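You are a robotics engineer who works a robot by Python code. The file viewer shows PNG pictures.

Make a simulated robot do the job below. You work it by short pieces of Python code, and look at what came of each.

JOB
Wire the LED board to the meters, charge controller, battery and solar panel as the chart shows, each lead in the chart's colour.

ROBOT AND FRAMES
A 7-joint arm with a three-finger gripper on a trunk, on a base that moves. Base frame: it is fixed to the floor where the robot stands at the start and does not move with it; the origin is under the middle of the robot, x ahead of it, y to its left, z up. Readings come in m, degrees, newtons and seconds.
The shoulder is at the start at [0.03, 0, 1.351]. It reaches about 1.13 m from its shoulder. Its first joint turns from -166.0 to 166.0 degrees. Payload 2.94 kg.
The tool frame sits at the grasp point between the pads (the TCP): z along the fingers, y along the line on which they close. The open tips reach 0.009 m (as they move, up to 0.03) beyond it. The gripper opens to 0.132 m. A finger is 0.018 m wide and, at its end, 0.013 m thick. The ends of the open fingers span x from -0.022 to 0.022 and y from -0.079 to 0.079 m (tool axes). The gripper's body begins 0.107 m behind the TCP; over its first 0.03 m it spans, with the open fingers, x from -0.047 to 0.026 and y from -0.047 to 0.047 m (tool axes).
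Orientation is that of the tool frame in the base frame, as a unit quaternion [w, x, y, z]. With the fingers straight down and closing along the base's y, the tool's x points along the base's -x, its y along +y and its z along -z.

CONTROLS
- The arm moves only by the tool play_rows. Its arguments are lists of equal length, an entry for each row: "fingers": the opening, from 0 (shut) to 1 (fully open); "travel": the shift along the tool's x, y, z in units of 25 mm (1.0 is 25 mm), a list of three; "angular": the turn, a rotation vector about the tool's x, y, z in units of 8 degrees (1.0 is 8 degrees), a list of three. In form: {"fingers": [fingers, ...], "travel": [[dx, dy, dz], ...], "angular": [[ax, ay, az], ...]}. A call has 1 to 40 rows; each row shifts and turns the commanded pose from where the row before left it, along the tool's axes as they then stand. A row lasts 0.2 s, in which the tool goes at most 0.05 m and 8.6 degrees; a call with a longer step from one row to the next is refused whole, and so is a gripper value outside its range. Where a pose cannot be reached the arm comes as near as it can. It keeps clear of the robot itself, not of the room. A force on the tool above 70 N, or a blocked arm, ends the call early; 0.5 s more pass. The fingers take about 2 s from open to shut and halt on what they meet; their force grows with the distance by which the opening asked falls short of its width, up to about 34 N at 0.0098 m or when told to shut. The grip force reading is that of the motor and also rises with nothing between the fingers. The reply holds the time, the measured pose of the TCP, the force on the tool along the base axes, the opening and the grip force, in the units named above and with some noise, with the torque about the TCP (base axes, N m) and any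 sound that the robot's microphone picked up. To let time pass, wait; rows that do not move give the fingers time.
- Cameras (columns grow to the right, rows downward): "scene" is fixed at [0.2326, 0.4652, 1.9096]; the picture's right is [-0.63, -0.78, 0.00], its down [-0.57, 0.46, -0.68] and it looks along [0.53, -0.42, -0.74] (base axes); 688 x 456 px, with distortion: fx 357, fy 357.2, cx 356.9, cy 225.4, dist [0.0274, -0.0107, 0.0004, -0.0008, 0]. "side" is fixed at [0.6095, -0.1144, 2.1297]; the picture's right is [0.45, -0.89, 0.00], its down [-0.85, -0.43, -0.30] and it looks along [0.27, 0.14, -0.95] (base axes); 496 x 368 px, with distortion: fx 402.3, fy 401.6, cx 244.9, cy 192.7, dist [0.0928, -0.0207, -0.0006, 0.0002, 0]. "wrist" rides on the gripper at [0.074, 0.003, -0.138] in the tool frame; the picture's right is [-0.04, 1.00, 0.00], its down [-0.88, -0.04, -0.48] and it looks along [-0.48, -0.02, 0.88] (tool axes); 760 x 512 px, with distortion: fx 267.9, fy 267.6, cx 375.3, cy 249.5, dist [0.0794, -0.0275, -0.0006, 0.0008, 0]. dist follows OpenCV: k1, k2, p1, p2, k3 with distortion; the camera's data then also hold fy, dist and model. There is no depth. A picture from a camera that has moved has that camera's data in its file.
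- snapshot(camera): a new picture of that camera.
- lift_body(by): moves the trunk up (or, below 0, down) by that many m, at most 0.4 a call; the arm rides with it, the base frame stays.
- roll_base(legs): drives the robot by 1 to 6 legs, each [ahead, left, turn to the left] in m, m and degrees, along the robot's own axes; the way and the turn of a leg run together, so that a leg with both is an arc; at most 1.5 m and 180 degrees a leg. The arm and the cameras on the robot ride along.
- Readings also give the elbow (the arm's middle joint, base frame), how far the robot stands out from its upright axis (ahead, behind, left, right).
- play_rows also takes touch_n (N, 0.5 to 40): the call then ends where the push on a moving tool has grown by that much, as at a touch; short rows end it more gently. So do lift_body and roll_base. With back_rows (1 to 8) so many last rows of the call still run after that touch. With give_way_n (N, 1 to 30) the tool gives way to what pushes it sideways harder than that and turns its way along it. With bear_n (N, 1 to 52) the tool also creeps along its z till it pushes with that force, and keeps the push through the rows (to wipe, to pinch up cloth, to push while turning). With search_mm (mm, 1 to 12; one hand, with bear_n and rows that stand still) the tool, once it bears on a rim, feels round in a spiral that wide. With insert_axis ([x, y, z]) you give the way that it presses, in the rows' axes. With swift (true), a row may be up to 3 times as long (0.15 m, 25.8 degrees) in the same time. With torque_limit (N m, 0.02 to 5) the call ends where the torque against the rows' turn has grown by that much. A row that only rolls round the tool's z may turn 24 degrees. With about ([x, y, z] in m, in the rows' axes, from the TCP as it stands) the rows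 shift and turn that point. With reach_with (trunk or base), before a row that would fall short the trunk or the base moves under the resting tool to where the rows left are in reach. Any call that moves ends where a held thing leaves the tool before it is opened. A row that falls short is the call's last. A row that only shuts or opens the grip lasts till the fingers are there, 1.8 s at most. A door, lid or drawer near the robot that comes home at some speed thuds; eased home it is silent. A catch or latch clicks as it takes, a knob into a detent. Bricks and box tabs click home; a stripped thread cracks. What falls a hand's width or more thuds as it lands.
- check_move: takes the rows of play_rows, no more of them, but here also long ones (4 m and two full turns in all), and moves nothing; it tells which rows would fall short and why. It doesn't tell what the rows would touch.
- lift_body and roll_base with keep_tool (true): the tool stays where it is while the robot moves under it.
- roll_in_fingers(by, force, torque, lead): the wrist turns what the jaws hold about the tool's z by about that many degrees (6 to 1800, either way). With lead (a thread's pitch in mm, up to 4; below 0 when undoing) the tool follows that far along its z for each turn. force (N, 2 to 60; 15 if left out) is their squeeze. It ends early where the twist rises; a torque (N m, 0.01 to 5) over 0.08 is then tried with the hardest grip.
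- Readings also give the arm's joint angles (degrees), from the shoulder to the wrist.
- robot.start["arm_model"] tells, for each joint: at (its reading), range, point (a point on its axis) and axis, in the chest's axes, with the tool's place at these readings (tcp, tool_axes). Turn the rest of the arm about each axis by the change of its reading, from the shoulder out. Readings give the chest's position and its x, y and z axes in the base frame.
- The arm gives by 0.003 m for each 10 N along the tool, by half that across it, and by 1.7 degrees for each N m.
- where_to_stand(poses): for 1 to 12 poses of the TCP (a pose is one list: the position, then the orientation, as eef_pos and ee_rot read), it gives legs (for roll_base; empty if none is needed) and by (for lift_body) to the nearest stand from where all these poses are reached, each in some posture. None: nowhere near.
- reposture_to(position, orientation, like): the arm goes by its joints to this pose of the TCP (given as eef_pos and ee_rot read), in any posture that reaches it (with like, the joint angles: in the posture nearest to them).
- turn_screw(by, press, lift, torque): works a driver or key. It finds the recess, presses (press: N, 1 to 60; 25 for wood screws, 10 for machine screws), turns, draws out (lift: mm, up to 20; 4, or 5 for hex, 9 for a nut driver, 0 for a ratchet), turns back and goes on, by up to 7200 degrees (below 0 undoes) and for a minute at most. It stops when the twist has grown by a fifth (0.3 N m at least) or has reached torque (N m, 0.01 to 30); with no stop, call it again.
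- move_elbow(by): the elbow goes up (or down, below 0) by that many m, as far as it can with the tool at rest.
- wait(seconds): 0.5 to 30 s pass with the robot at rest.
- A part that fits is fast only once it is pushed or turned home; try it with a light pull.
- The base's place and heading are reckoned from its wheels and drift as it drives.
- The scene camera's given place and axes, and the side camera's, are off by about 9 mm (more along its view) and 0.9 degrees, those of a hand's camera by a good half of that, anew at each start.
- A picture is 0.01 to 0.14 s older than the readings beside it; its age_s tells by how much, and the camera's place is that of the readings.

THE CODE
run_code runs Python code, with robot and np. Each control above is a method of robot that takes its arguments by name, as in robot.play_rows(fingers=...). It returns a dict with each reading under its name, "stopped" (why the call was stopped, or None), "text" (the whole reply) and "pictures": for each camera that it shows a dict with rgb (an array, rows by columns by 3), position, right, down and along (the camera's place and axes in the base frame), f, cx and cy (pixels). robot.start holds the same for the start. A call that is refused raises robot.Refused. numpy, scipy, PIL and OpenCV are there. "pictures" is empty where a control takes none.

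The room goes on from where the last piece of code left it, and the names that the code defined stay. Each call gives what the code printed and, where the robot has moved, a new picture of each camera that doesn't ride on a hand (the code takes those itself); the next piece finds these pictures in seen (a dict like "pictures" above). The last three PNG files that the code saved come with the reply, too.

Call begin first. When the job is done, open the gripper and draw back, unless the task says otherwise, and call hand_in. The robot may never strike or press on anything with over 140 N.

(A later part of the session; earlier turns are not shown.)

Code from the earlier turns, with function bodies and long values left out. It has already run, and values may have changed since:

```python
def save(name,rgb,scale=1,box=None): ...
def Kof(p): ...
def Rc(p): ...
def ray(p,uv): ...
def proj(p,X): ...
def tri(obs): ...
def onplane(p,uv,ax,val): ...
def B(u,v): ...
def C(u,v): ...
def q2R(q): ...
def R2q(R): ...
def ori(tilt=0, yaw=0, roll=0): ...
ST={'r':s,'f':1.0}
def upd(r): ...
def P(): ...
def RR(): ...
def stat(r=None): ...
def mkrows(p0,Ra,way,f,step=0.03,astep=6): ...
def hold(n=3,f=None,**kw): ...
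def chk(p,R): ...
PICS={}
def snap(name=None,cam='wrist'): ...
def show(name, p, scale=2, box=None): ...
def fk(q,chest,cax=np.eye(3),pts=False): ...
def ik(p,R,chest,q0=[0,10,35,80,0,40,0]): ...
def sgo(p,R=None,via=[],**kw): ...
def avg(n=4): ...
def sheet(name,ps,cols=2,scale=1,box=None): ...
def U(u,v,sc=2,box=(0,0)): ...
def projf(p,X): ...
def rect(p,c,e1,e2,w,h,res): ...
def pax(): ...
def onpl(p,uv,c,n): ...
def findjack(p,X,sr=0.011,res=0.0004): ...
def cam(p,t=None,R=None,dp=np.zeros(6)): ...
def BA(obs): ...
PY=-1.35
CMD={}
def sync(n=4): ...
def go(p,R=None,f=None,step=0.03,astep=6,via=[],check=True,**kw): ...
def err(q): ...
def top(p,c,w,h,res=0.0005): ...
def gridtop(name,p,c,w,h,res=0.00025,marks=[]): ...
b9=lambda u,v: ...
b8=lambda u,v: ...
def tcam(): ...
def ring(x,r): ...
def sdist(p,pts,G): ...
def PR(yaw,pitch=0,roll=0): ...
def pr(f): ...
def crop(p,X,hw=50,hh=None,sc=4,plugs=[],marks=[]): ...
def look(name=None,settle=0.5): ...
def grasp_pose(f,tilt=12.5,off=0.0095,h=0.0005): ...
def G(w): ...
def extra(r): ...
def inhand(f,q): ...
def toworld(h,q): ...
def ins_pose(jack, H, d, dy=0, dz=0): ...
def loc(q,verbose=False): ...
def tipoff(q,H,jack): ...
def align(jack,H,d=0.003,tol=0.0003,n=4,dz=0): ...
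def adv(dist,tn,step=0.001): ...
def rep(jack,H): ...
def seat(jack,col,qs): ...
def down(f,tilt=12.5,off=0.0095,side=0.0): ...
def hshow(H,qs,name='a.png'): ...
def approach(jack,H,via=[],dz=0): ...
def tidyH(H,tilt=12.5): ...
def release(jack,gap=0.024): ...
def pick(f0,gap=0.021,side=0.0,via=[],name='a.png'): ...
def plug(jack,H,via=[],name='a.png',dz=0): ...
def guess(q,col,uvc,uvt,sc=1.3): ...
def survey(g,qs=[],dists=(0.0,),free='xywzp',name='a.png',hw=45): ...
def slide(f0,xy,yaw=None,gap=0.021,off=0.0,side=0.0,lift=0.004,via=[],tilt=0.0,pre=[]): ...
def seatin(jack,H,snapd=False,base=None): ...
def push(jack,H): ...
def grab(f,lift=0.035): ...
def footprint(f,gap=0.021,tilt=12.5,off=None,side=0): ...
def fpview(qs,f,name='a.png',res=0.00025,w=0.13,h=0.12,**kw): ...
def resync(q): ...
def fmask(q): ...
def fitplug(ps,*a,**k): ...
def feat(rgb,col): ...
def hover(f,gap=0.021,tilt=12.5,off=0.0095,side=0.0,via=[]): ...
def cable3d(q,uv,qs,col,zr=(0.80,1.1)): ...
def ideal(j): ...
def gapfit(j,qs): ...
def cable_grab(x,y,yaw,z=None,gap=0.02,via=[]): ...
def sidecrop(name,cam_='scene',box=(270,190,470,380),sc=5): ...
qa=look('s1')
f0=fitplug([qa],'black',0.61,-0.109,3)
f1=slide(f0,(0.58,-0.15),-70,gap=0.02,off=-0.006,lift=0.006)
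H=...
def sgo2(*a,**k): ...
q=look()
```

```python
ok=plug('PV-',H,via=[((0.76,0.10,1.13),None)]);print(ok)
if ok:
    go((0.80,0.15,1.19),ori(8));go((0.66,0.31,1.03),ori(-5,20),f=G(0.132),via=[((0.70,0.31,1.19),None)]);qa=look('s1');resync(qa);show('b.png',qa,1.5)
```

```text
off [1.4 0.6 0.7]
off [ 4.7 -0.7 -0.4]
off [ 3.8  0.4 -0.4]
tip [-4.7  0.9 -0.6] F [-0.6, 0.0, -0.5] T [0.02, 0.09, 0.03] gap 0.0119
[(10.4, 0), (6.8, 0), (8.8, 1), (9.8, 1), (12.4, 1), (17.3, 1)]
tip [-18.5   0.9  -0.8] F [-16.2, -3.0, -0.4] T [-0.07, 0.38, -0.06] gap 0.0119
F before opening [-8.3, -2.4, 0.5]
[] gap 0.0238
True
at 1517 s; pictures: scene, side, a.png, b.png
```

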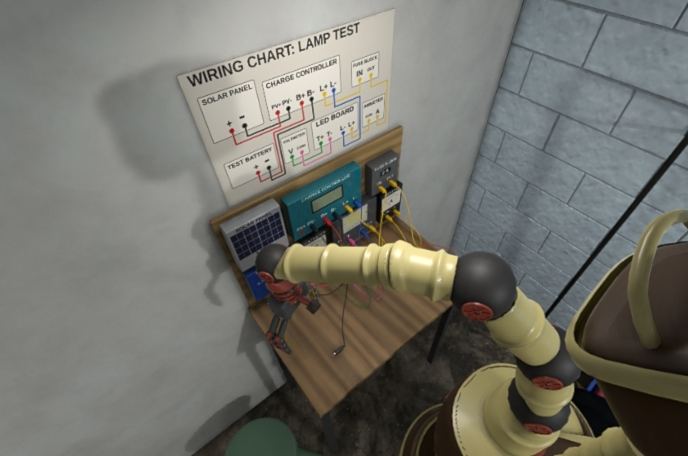

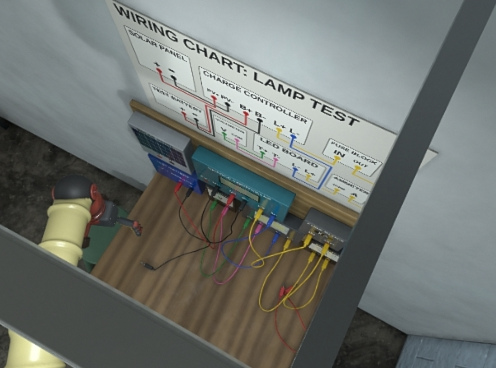

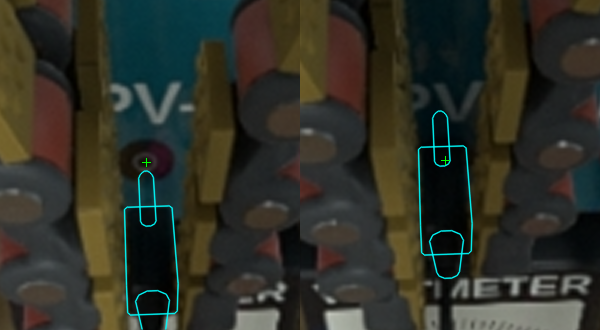

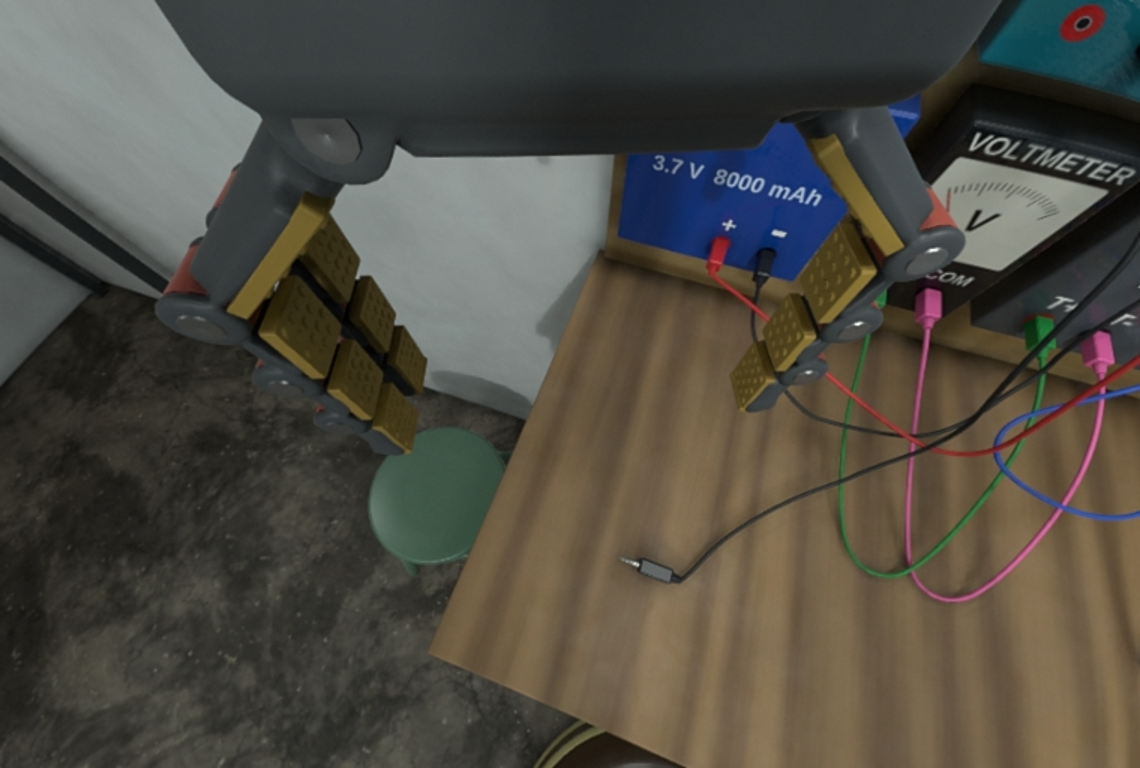

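```python
g=guess(qa,'black',(656,571),(621,560),1.5);print(g)
go((0.60,0.22,0.93),ori(8,g['yaw']),f=G(0.03),via=[((0.58,0.27,1.0),ori(0,60))]);qb=look('s2');resync(qb)
f0=fitplug([qa,qb],'black',*g['c'][:2],g['yaw']);pr(f0)
H=pick(f0,gap=0.021,name='c.png')
```

```text
{'col': 'black', 'c': array([0.6186, 0.2246, 0.807 ]), 'yaw': 92.01169491785596}
black [0.62   0.2259 0.806 ] yaw 90.0 pitch 0.0 roll 0.0 rms 0.20 grow 0.01
black [0.6197 0.2249 0.806 ] yaw 90.8 pitch 0.0 roll 0.0 rms 0.18 grow -0.45
touch dz mm -1.4 F [-1.1, -0.6, 1.0]
in hand [-10.4   0.5  31.4] shift 0.2 corr 0.80 gap 0.012 gf 33.4
tidy [-10.3   0.5  31.2]
at 1535 s; pictures: scene, side, c.png
```

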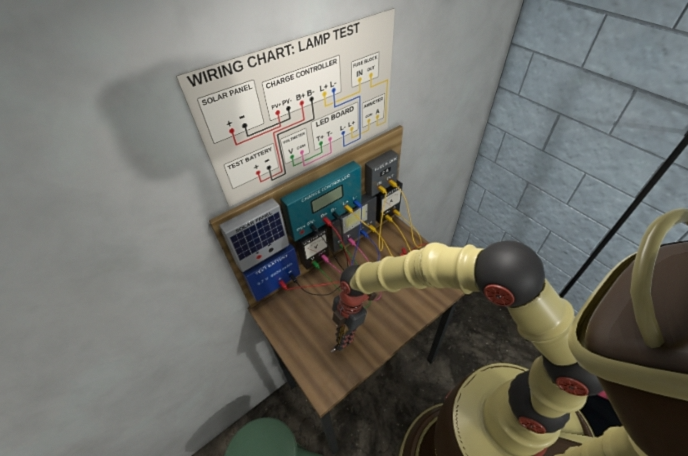

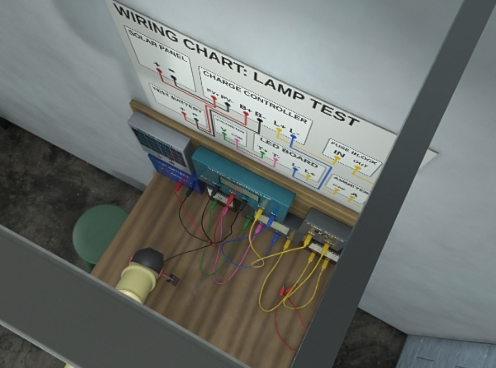

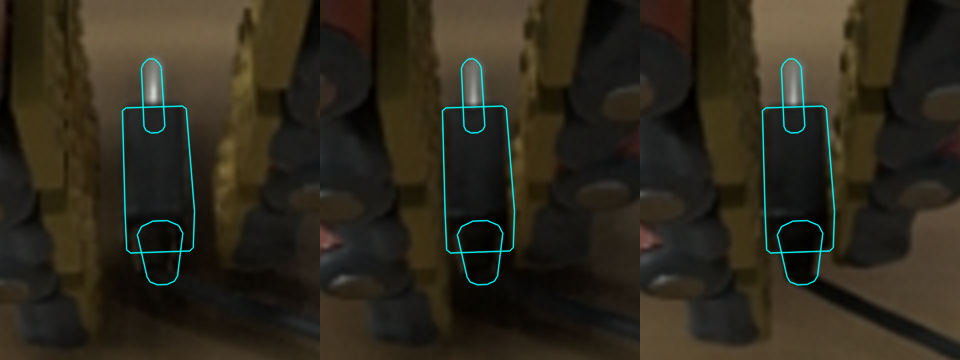

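```python
ok=plug('S-',H,via=[((0.62,0.25,1.0),ori(12.5,60)),((0.72,0.27,1.13),ori(12.5,PY))]);print(ok)
if ok:
    go((0.76,0.26,1.19),ori(8));go((0.60,-0.17,1.0),ori(-3),f=G(0.132),via=[((0.60,0.2,1.18),None),((0.58,-0.15,1.1),None)]);qa=look('s1');resync(qa);show('b.png',qa,2.5,(230,130,680,430))
```

```text
off [ 6.5 -1.1  2. ]
off [3.7 0.6 0.6]
off [ 3.6  0.2 -0.4]
tip [-6.3 -0.  -1.6] F [-0.7, 0.7, 2.4] T [-0.03, -0.04, 0.04] gap 0.012
[(7.2, 1), (8.8, 1), (9.4, 1), (12.8, 1), (15.6, 1)]
tip [-17.9   0.2  -1.3] F [-16.3, -0.6, 2.1] T [-0.02, 0.32, 0.01] gap 0.012
F before opening [-1.2, 1.4, 1.1]
[] gap 0.0238
True
at 1584 s; pictures: scene, side, a.png, b.png
```

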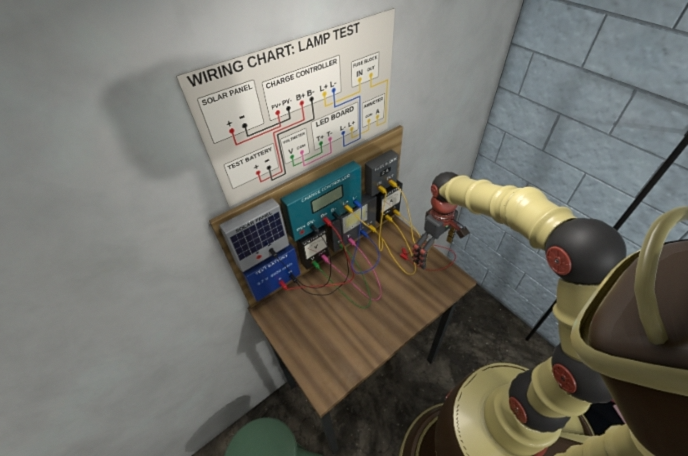

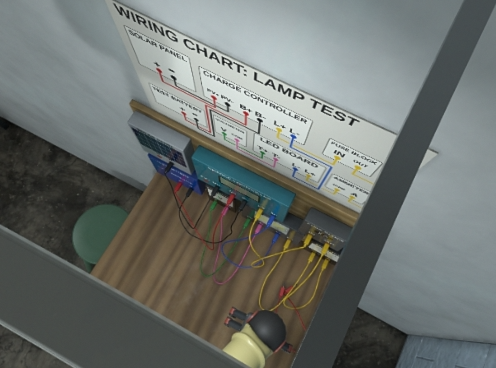

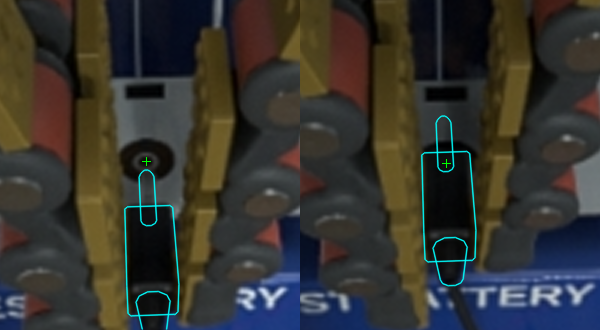

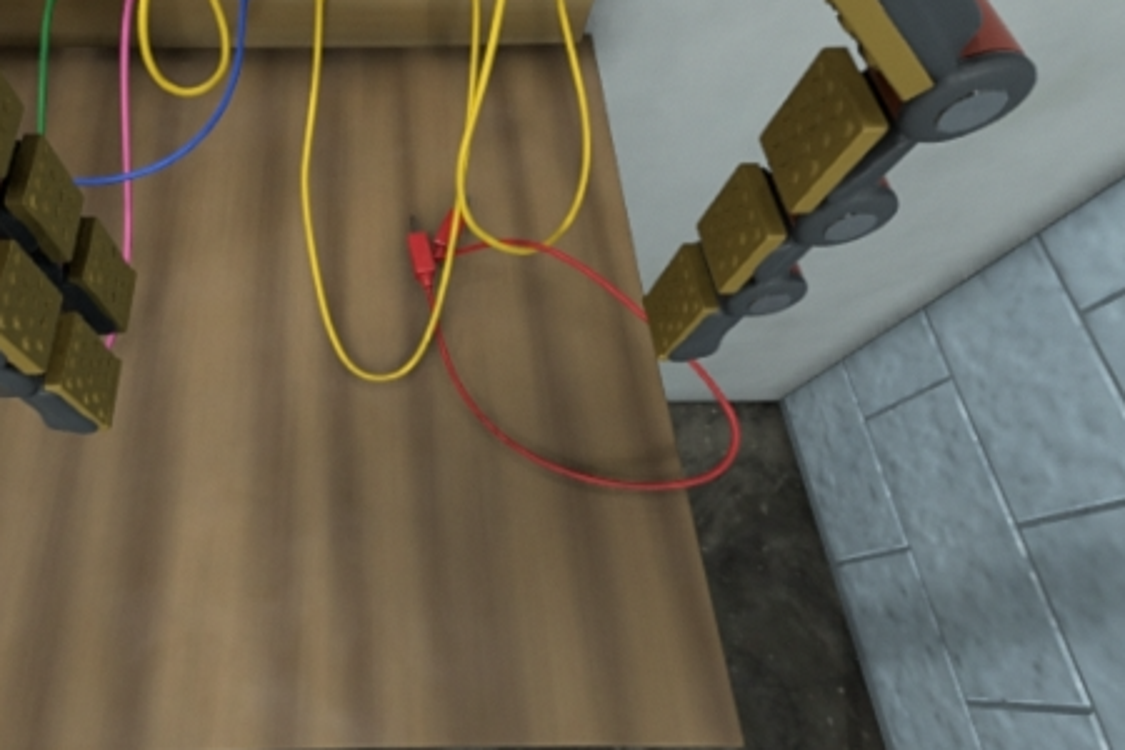

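```python
go((0.60,-0.29,0.97),ori(-3),f=G(0.132));qb=look('s2')
go((0.56,-0.22,0.90),ori(15));qc=look('s3')
for uv in [(437,335),(455,378),(475,408),(500,435),(540,461),(590,479),(640,486),(700,480),(734,445),(600,281),(550,251)]:
    print(cable3d(qa,U(*uv,2.5,(230,130)),[qb,qc],'red',(0.80,0.9)))
show('b.png',qc,2.5,(200,130,620,400))
```

```text
(array([ 0.6937, -0.1984,  0.8   ]), np.float64(0.86))
(array([ 0.6665, -0.2064,  0.8005]), np.float64(0.95))
(array([ 0.6479, -0.2155,  0.8025]), np.float64(0.98))
(array([ 0.6322, -0.2271,  0.803 ]), np.float64(0.84))
(array([ 0.617 , -0.2456,  0.8055]), np.float64(0.89))
(array([ 0.607 , -0.2695,  0.8055]), np.float64(0.93))
(array([ 0.602 , -0.2924,  0.809 ]), np.float64(0.92))
(array([ 0.6031, -0.3201,  0.814 ]), np.float64(0.92))
(array([ 0.6181, -0.3374,  0.821 ]), np.float64(0.54))
(array([ 0.6892, -0.2729,  0.864 ]), np.float64(0.94))
(array([ 0.7055, -0.2504,  0.867 ]), np.float64(1.03))
at 1588 s; pictures: scene, side, b.png
```

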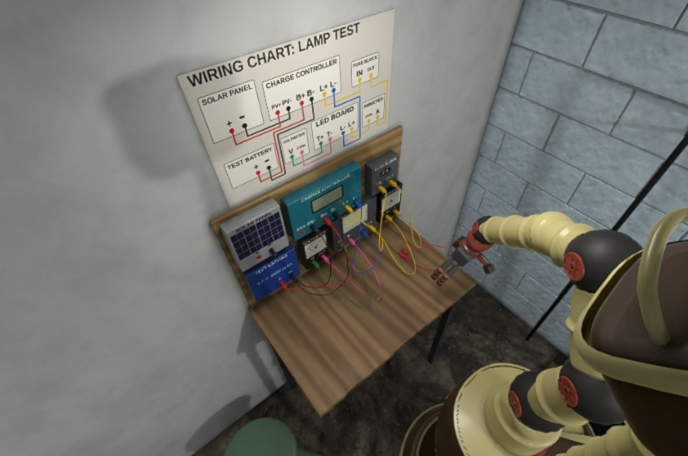

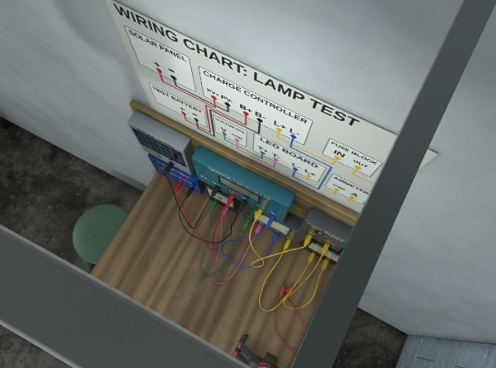

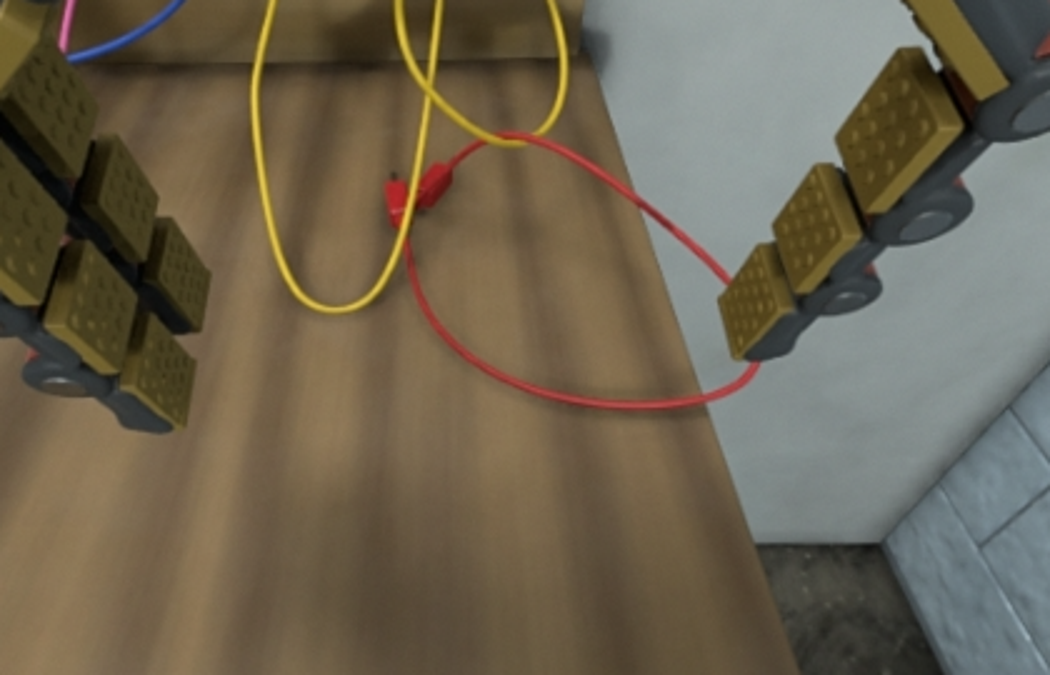

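```python
resync(qc)
q=cable_grab(0.6255,-0.2345,50,gap=0.022,via=[((0.59,-0.235,0.92),ori(0,40))])
z=CMD['p'][2]+0.004
try:
    sgo2((0.60,-0.20,z),ori(0,35),step=0.005,touch_n=3.5)
    sgo2((0.575,-0.12,z),ori(0,10),step=0.005,touch_n=3.5)
    sgo2((0.57,-0.01,z),ori(0,-10),step=0.005,touch_n=3.5)
except RuntimeError as e: print(e)
q2=look();stat();show('a.png',q2,1.5)
```

```text
touch [ 0.6266 -0.2358  0.829 ]
t 1599.9 p [0.6263, -0.2358, 0.8283] yaw/roll/tilt [49.8 -0.2  0.1] F [0.1, 0.1, 0.2] T [0.02, 0.0, 0.0] gap 0.0 gf 28.2 q [26.2, 9.8, 34.8, 94.2, 0.2, 40.8, -76.4]
t 1612.3 p [0.5712, -0.0115, 0.8329] yaw/roll/tilt [-9.8 -0.2  0.2] F [0.2, 0.0, 0.1] T [-0.04, 0.01, 0.0] gap 0.0 gf 28.0 q [1.3, -3.8, 38.3, 110.3, 0.0, 34.8, 8.3]
at 1612 s; pictures: scene, side, a.png
```

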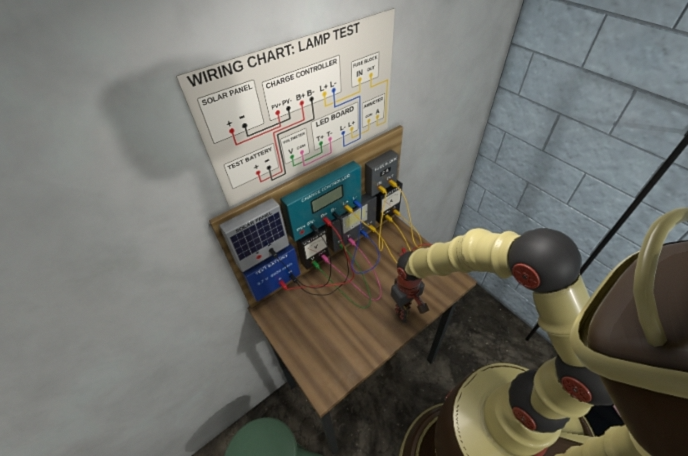

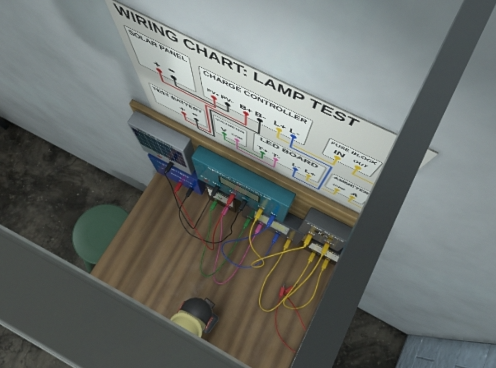

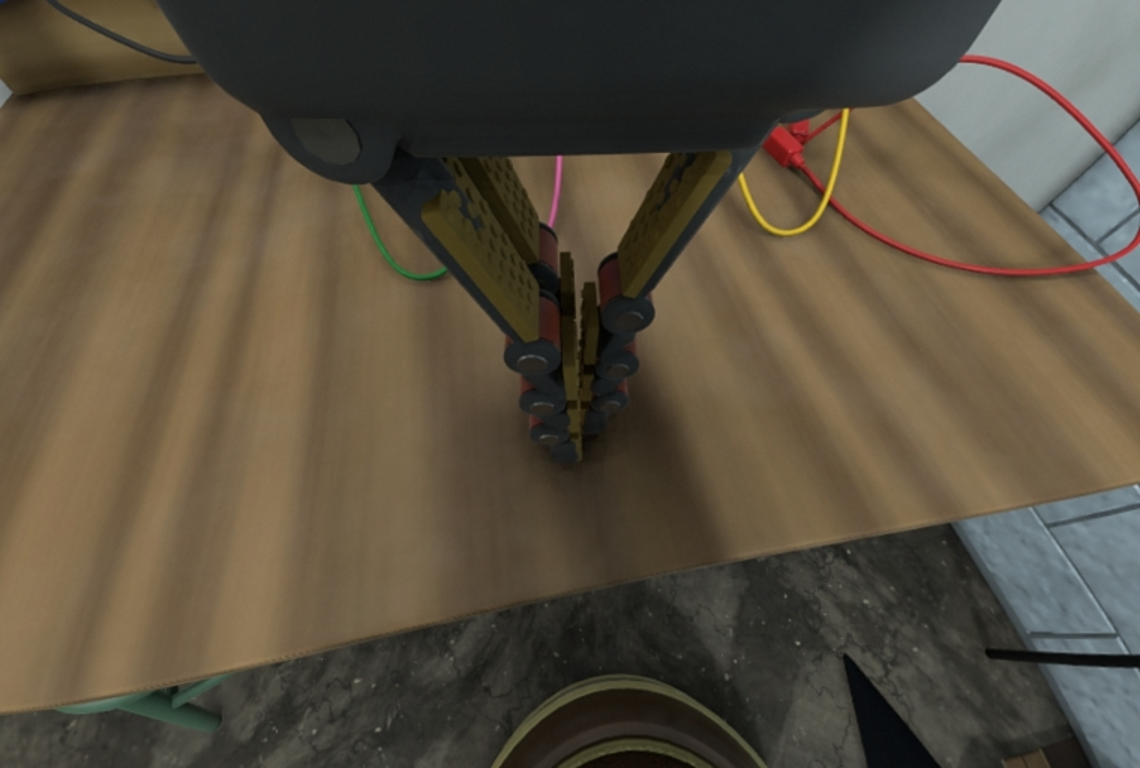

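```python
go((0.57,-0.05,0.90),ori(0,0),f=G(0.03),step=0.01);go((0.60,-0.23,0.90),ori(0,30));qb=look('s2');resync(qb)
sheet('a.png',[PICS['h'],q,qb],3,1.7,(230,170,530,430))
```

```text
at 1617 s; pictures: scene, side, a.png
```

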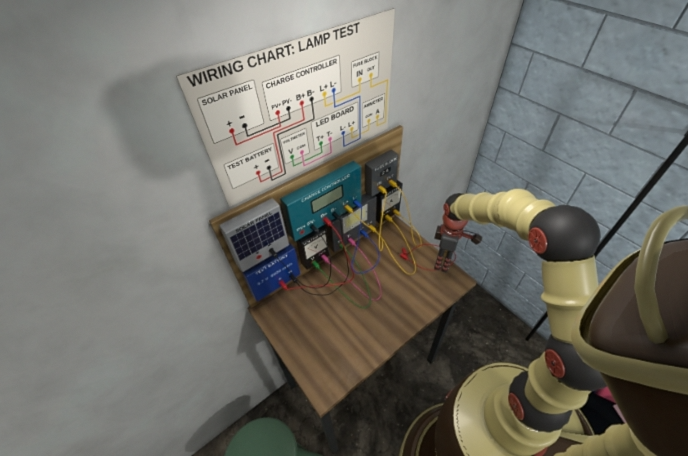

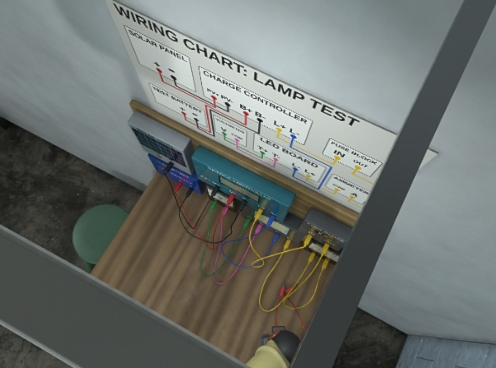

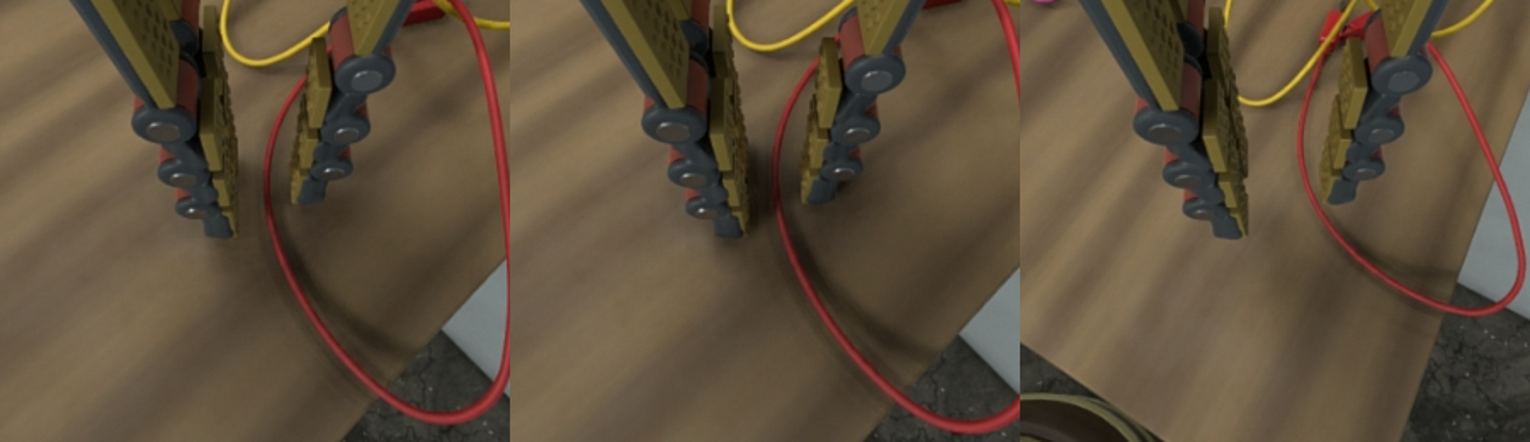

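```python
go((0.6255,-0.2345,0.88),ori(0,50),f=G(0.022));go((0.6255,-0.2345,0.845),step=0.008,touch_n=4);resync(look())
go((0.6255,-0.2345,0.836),step=0.003,touch_n=3.5)
c0=CMD['p'].copy();r=robot.play_rows(**mkrows(c0,CMD['R'],[(c0-[0,0,0.012],None)],ST['f'],0.001),touch_n=2.8);ST['r']=r
q=look('d');CMD['p']=np.array([c0[0],c0[1],q['P'][2]+0.0003]);go(CMD['p'])
hold(1,f=G(0.006));hold(2);qa=look();stat()
hold(1,f=G(0.0017));hold(2);qb=look();stat()
go(CMD['p']+[-0.012,0.018,0.001],step=0.003,touch_n=3.5);qc=look();stat()
sheet('a.png',[qa,qb,qc],3,1.7,(230,170,530,430))
```

```text
t 1628.1 p [0.6264, -0.2342, 0.8307] yaw/roll/tilt [49.8 -0.4  0.1] F [-0.5, -0.3, -0.5] T [0.0, 0.0, -0.01] gap 0.0058 gf 0.0 q [25.9, 9.9, 34.3, 94.8, 0.0, 40.4, -76.0]
t 1629.9 p [0.626, -0.2343, 0.8282] yaw/roll/tilt [49.9 -0.3  0. ] F [-0.5, -0.9, 0.4] T [0.0, 0.0, 0.03] gap 0.0002 gf 28.6 q [25.9, 10.0, 34.3, 94.7, 0.1, 40.5, -76.0]
t 1632.4 p [0.6151, -0.2157, 0.8292] yaw/roll/tilt [49.9 -0.3  0. ] F [0.7, -0.8, -0.6] T [-0.01, 0.03, -0.02] gap 0.0002 gf 28.2 q [24.7, 7.7, 35.1, 97.4, 0.0, 39.3, -74.7]
at 1632 s; pictures: scene, side, a.png
```

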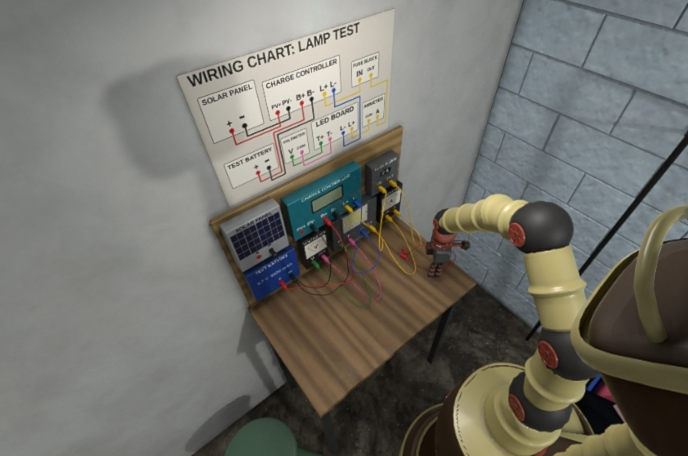

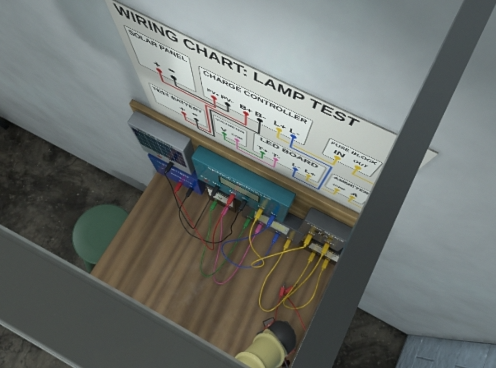

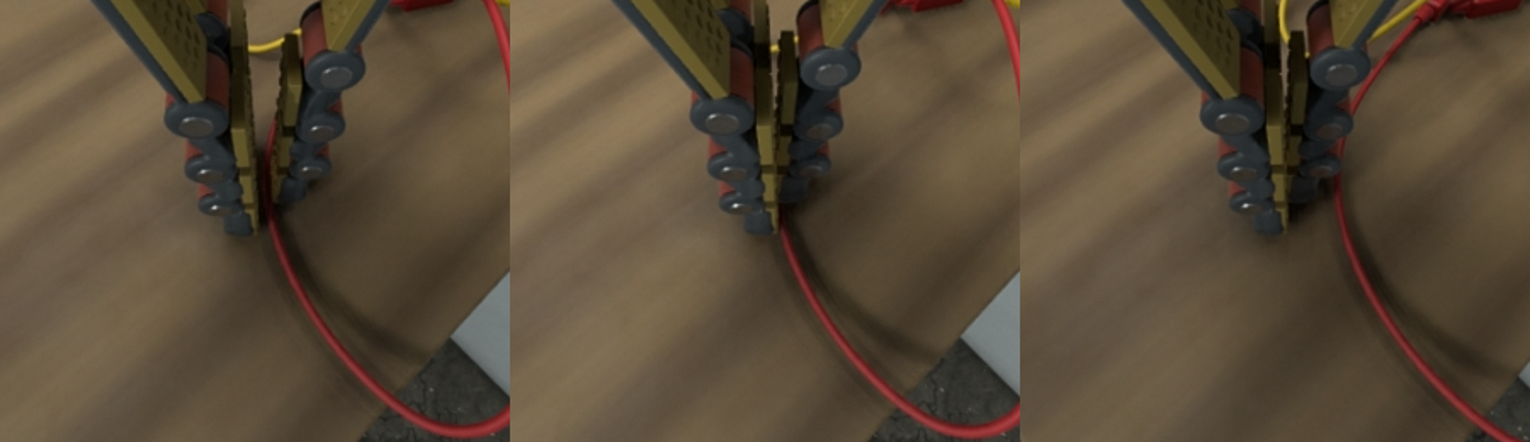

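```python
go(CMD['p']+[-0.01,0.01,0.03],f=G(0.03),step=0.008);go((0.59,-0.22,0.96),ori(0,10));qa=look('s1');resync(qa)
go((0.66,-0.30,0.935),ori(0,48));qb=look('s2')
show('a.png',qa,2.5,(330,170,630,420));show('b.png',qb,2.5,(230,170,530,430))
```

```text
at 1639 s; pictures: scene, side, a.png, b.png
```

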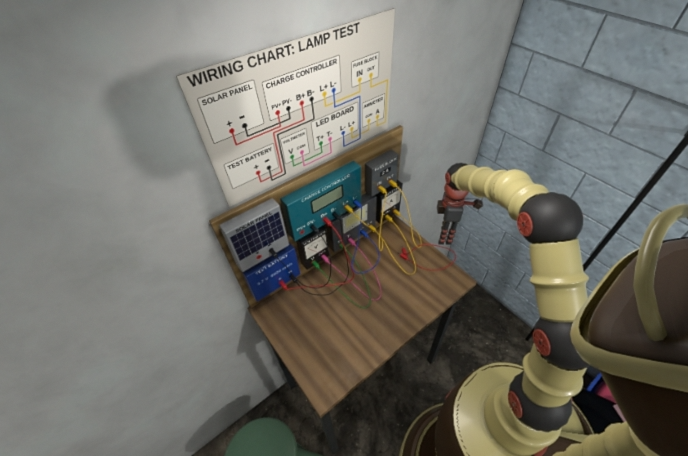

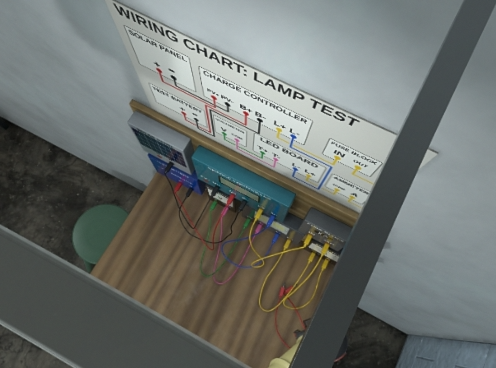

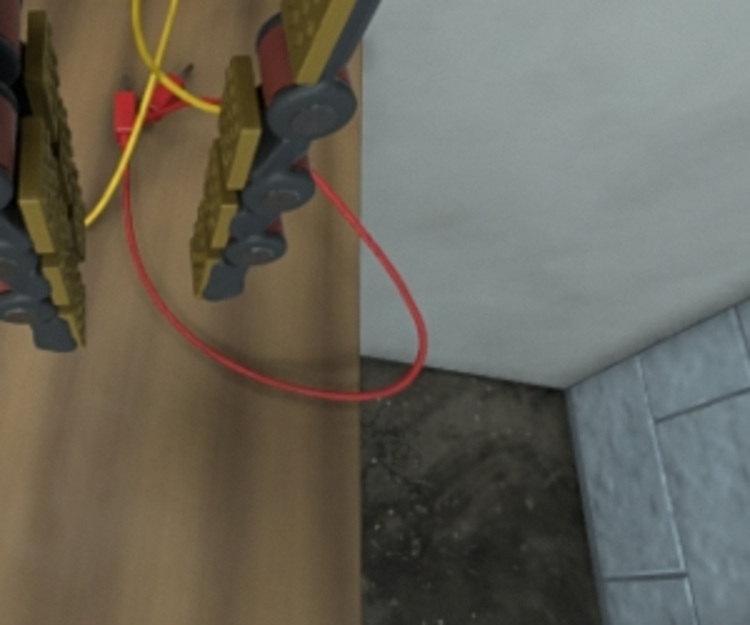

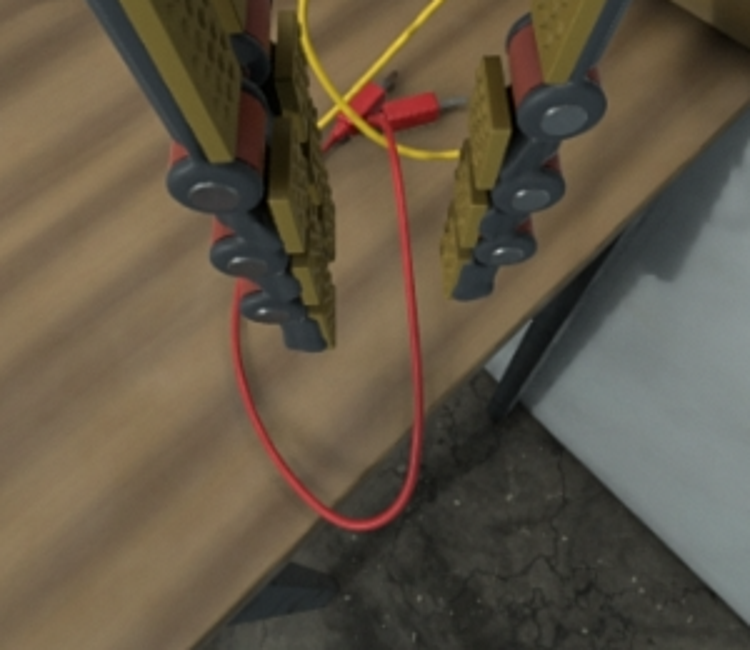

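```python
pts=[cable3d(qb,U(*uv,2.5,(230,170)),[qa],'red',(0.835,0.89)) for uv in [(404,230),(409,270),(413,310),(417,350),(418,400)]]
for p in pts: print(p)
pc=pts[1][0];d=pts[0][0]-pts[3][0];yw=np.degrees(np.arctan2(d[1],d[0]));print(pc,yw)
assert 0.84<pc[2]<0.88 and 35<yw<60
go((pc[0],pc[1],pc[2]+0.06),ori(0,yw),f=G(0.024),step=0.008);go((pc[0],pc[1],pc[2]+0.016),step=0.005,touch_n=3.5);qa2=look()
hold(1,f=G(0.006));hold(1,f=0);hold(2);qb2=look();stat()
go(CMD['p']+[-0.008,0.004,0.025],step=0.004,touch_n=3.5);qc=look();stat()
sheet('a.png',[qa2,qb2,qc],3,1.7,(230,170,530,430))
```

```text
(array([ 0.6864, -0.2779,  0.862 ]), np.float64(0.41))
(array([ 0.6779, -0.289 ,  0.857 ]), np.float64(1.0))
(array([ 0.6694, -0.2996,  0.852 ]), np.float64(0.95))
(array([ 0.6613, -0.3098,  0.846 ]), np.float64(0.81))
(array([ 0.65  , -0.3215,  0.84  ]), np.float64(0.82))
[ 0.6779 -0.289   0.857 ] 51.746629799376606
t 1645.6 p [0.6768, -0.2899, 0.8713] yaw/roll/tilt [51.2  0.1 -0.2] F [-0.4, 0.6, -0.2] T [0.0, -0.04, 0.01] gap 0.0014 gf 34.2 q [28.6, 16.8, 28.5, 84.3, -0.1, 50.3, -79.9]
t 1647.9 p [0.6705, -0.2841, 0.898] yaw/roll/tilt [51.2  0.1 -0.2] F [1.1, -0.7, 0.3] T [0.03, -0.01, 0.03] gap 0.0014 gf 34.2 q [28.5, 14.4, 27.7, 85.5, -0.1, 52.3, -79.9]
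at 1648 s; pictures: scene, side, a.png
```

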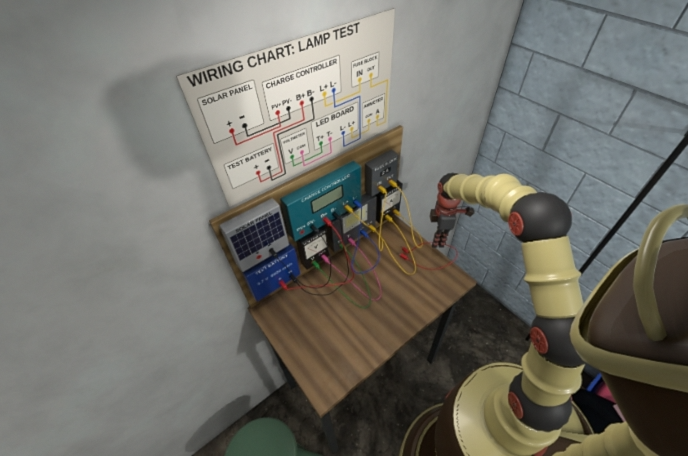

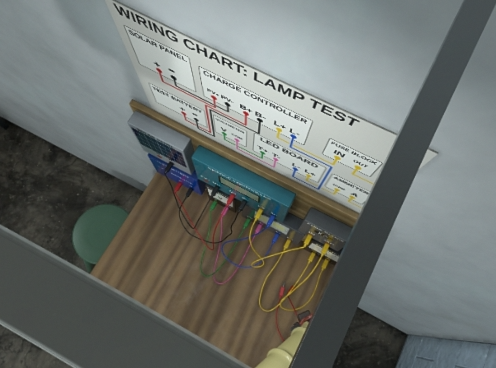

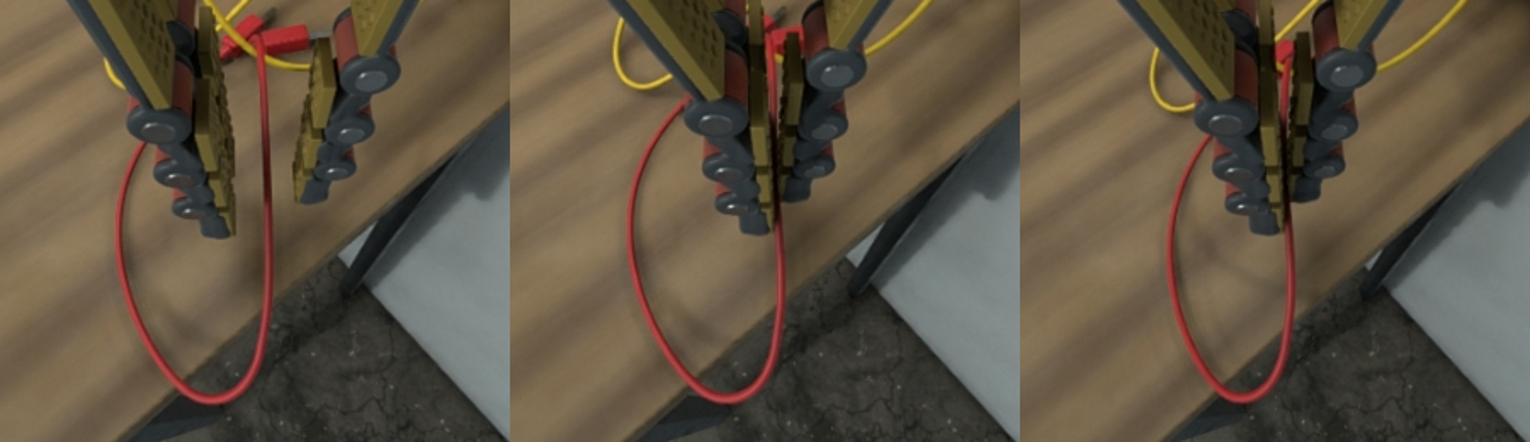

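```python
sgo2((0.655,-0.275,1.06),step=0.005,touch_n=3.2);q1=look();stat();sidecrop('a.png',box=(350,170,500,320),sc=3.5)
sgo2((0.57,-0.24,1.08),ori(0,35),step=0.005,touch_n=3.2)
sgo2((0.56,-0.21,1.20),ori(0,20),step=0.005,touch_n=3.2)
sgo2((0.58,-0.20,1.29),ori(0,10),step=0.005,touch_n=3.2);upd(robot.wait(seconds=2));q2=look();stat();sidecrop('b.png',box=(350,150,520,320),sc=3.5)
```

```text
t 1655.7 p [0.6578, -0.2733, 1.0582] yaw/roll/tilt [51.2  0.1 -0.2] F [0.9, -0.9, -0.4] T [0.0, 0.0, -0.01] gap 0.0014 gf 33.9 q [28.1, 7.9, 19.8, 82.6, -0.1, 69.6, -79.5]
STOPPED: stopped in row 4: the force on the tool changed by as much as was asked; the commanded pose now lies on the row's line, as far along as the tool got
["joints allow a turn about the tool's z of: [230.0, -110.0]", "stopped in row 4: the force on the tool changed by as much as was asked; the commanded pose now lies on the row's line, as far along as the tool got"]
Traceback (most recent call last):
  File "code93", line 4, in <module>
    sgo2((0.56,-0.21,1.20),ori(0,20),step=0.005,touch_n=3.2)
    ~~~~^^^^^^^^^^^^^^^^^^^^^^^^^^^^^^^^^^^^^^^^^^^^^^^^^^^^
  File "code82", line 4, in sgo2
    if r.get('stopped'): raise RuntimeError('stopped')
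                         ^^^^^^^^^^^^^^^^^^^^^^^^^^^^^
RuntimeError: stopped
at 1662 s; pictures: scene, side, a.png
```

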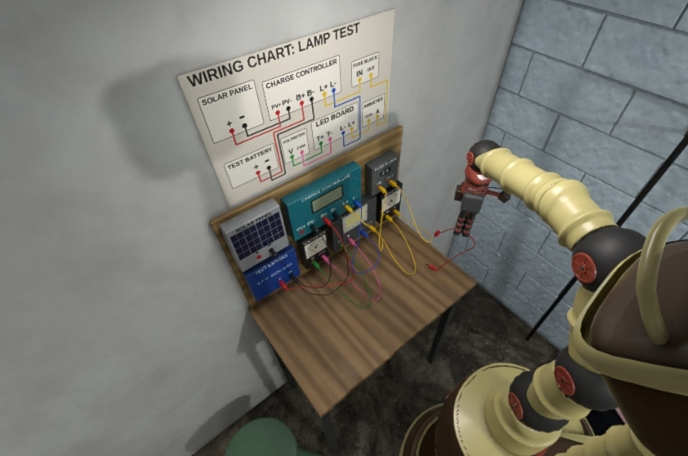

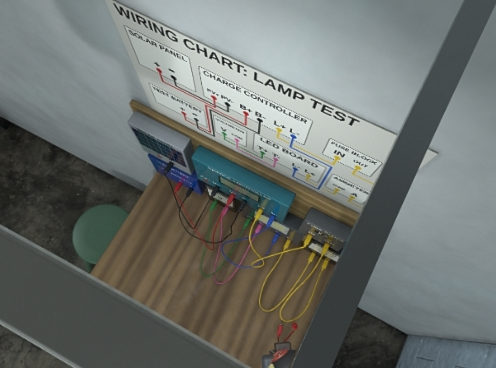

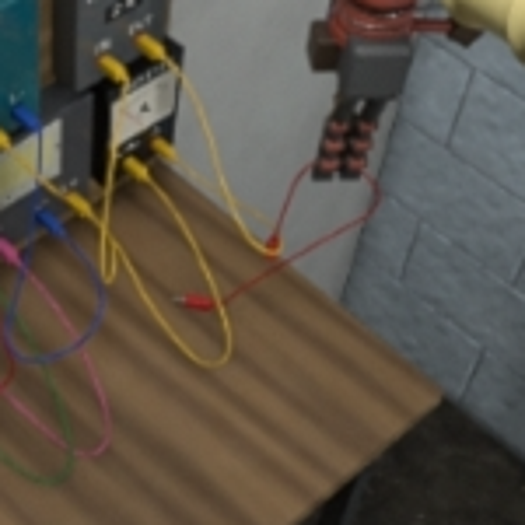

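```python
upd(robot.wait(seconds=1.5));q=look();stat();sidecrop('a.png',box=(370,170,500,300),sc=6);sidecrop('c.png','side',box=(220,240,340,368),sc=6)
show('b.png',q,2.5,(230,150,560,450))
```

```text
t 1667.6 p [0.5704, -0.2354, 1.0909] yaw/roll/tilt [33.   0.2 -0.3] F [-0.1, -0.4, 0.6] T [0.02, 0.02, -0.02] gap 0.0014 gf 33.8 q [29.1, -5.4, 20.7, 94.3, 0.0, 70.6, -62.2]
at 1668 s; pictures: scene, side, a.png, c.png, b.png
```

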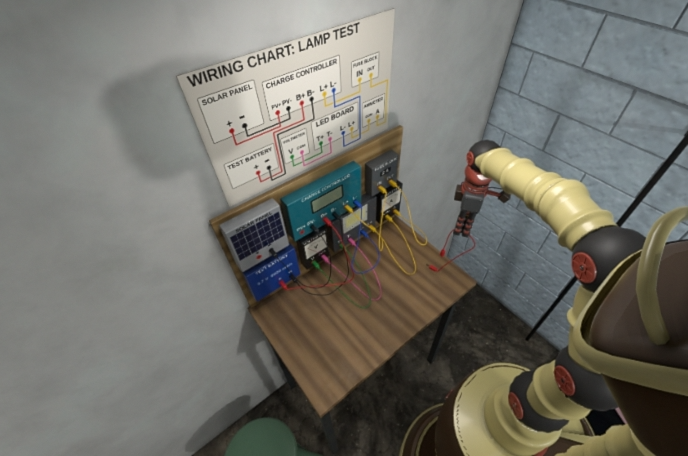

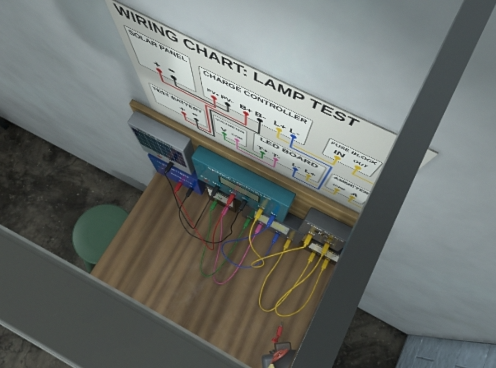

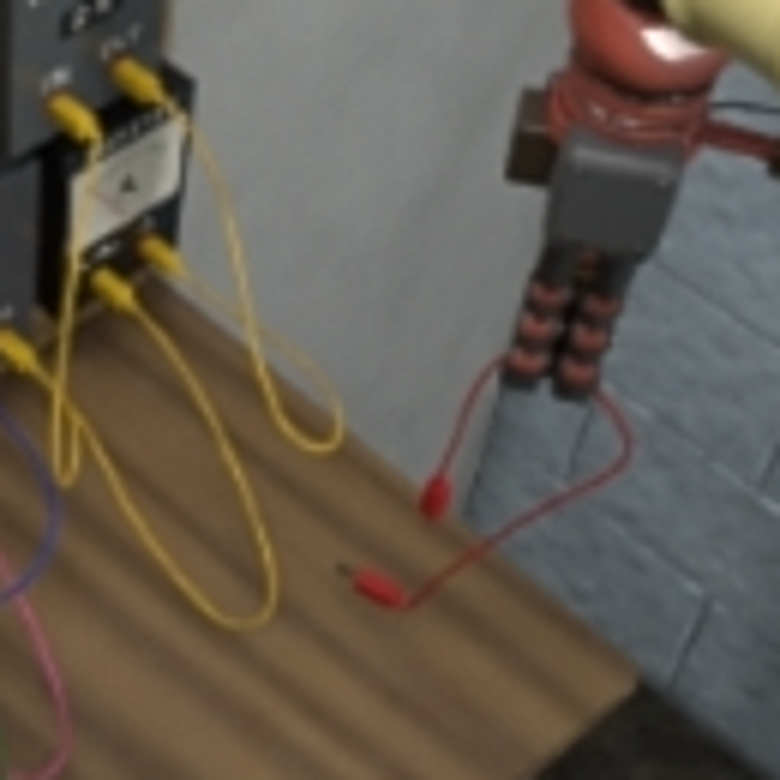

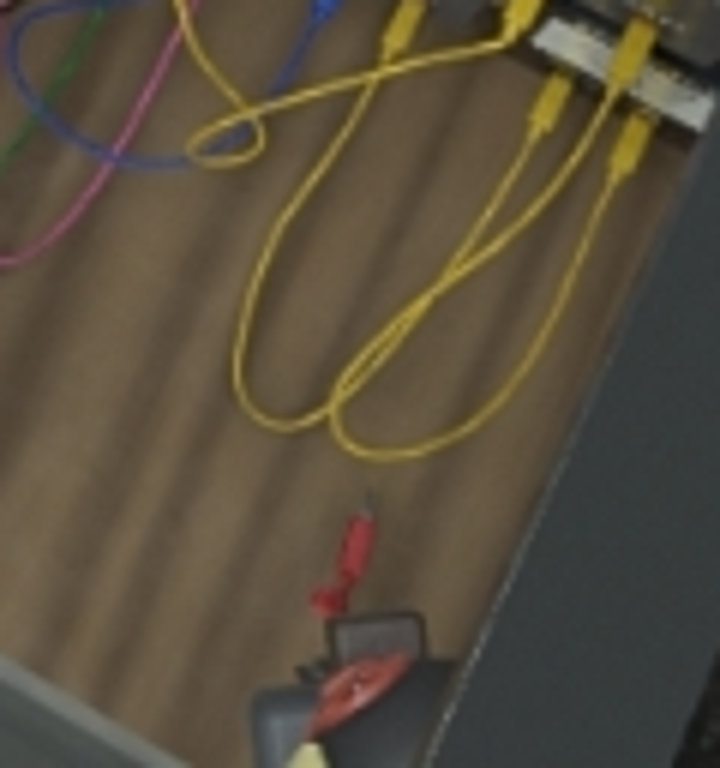

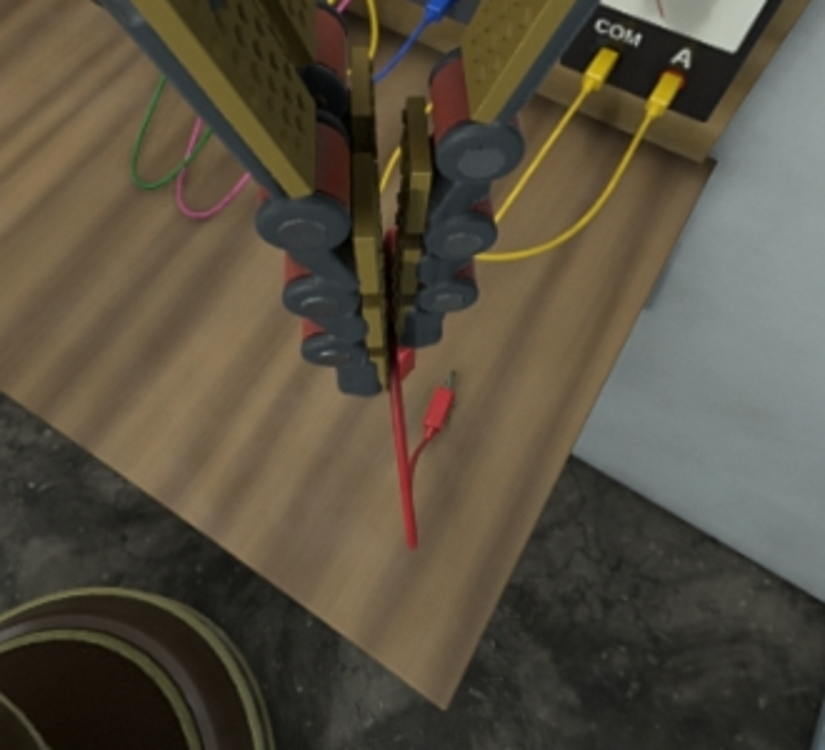

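```python
CMD['p']=q['P'].copy();CMD['R']=q['R'].copy()
sgo2((0.57,-0.10,1.07),ori(0,15),step=0.005,touch_n=4)
sgo2((0.585,0.10,1.02),ori(0,0),step=0.005,touch_n=4)
sgo2((0.59,0.20,0.95),ori(0,0),step=0.005,touch_n=4)
sgo2((0.585,0.29,0.838),ori(0,0),step=0.005,touch_n=4)
hold(1,f=G(0.015));hold(2);go(CMD['p']+[0,0,0.06],step=0.008)
go((0.60,0.15,0.97),ori(-8),f=G(0.132));qa=look('s1');resync(qa)
gridtop('a.png',qa,(0.63,0.13,0.805),0.48,0.27,0.0004)
```

```text
at 1703 s; pictures: scene, side, a.png
```

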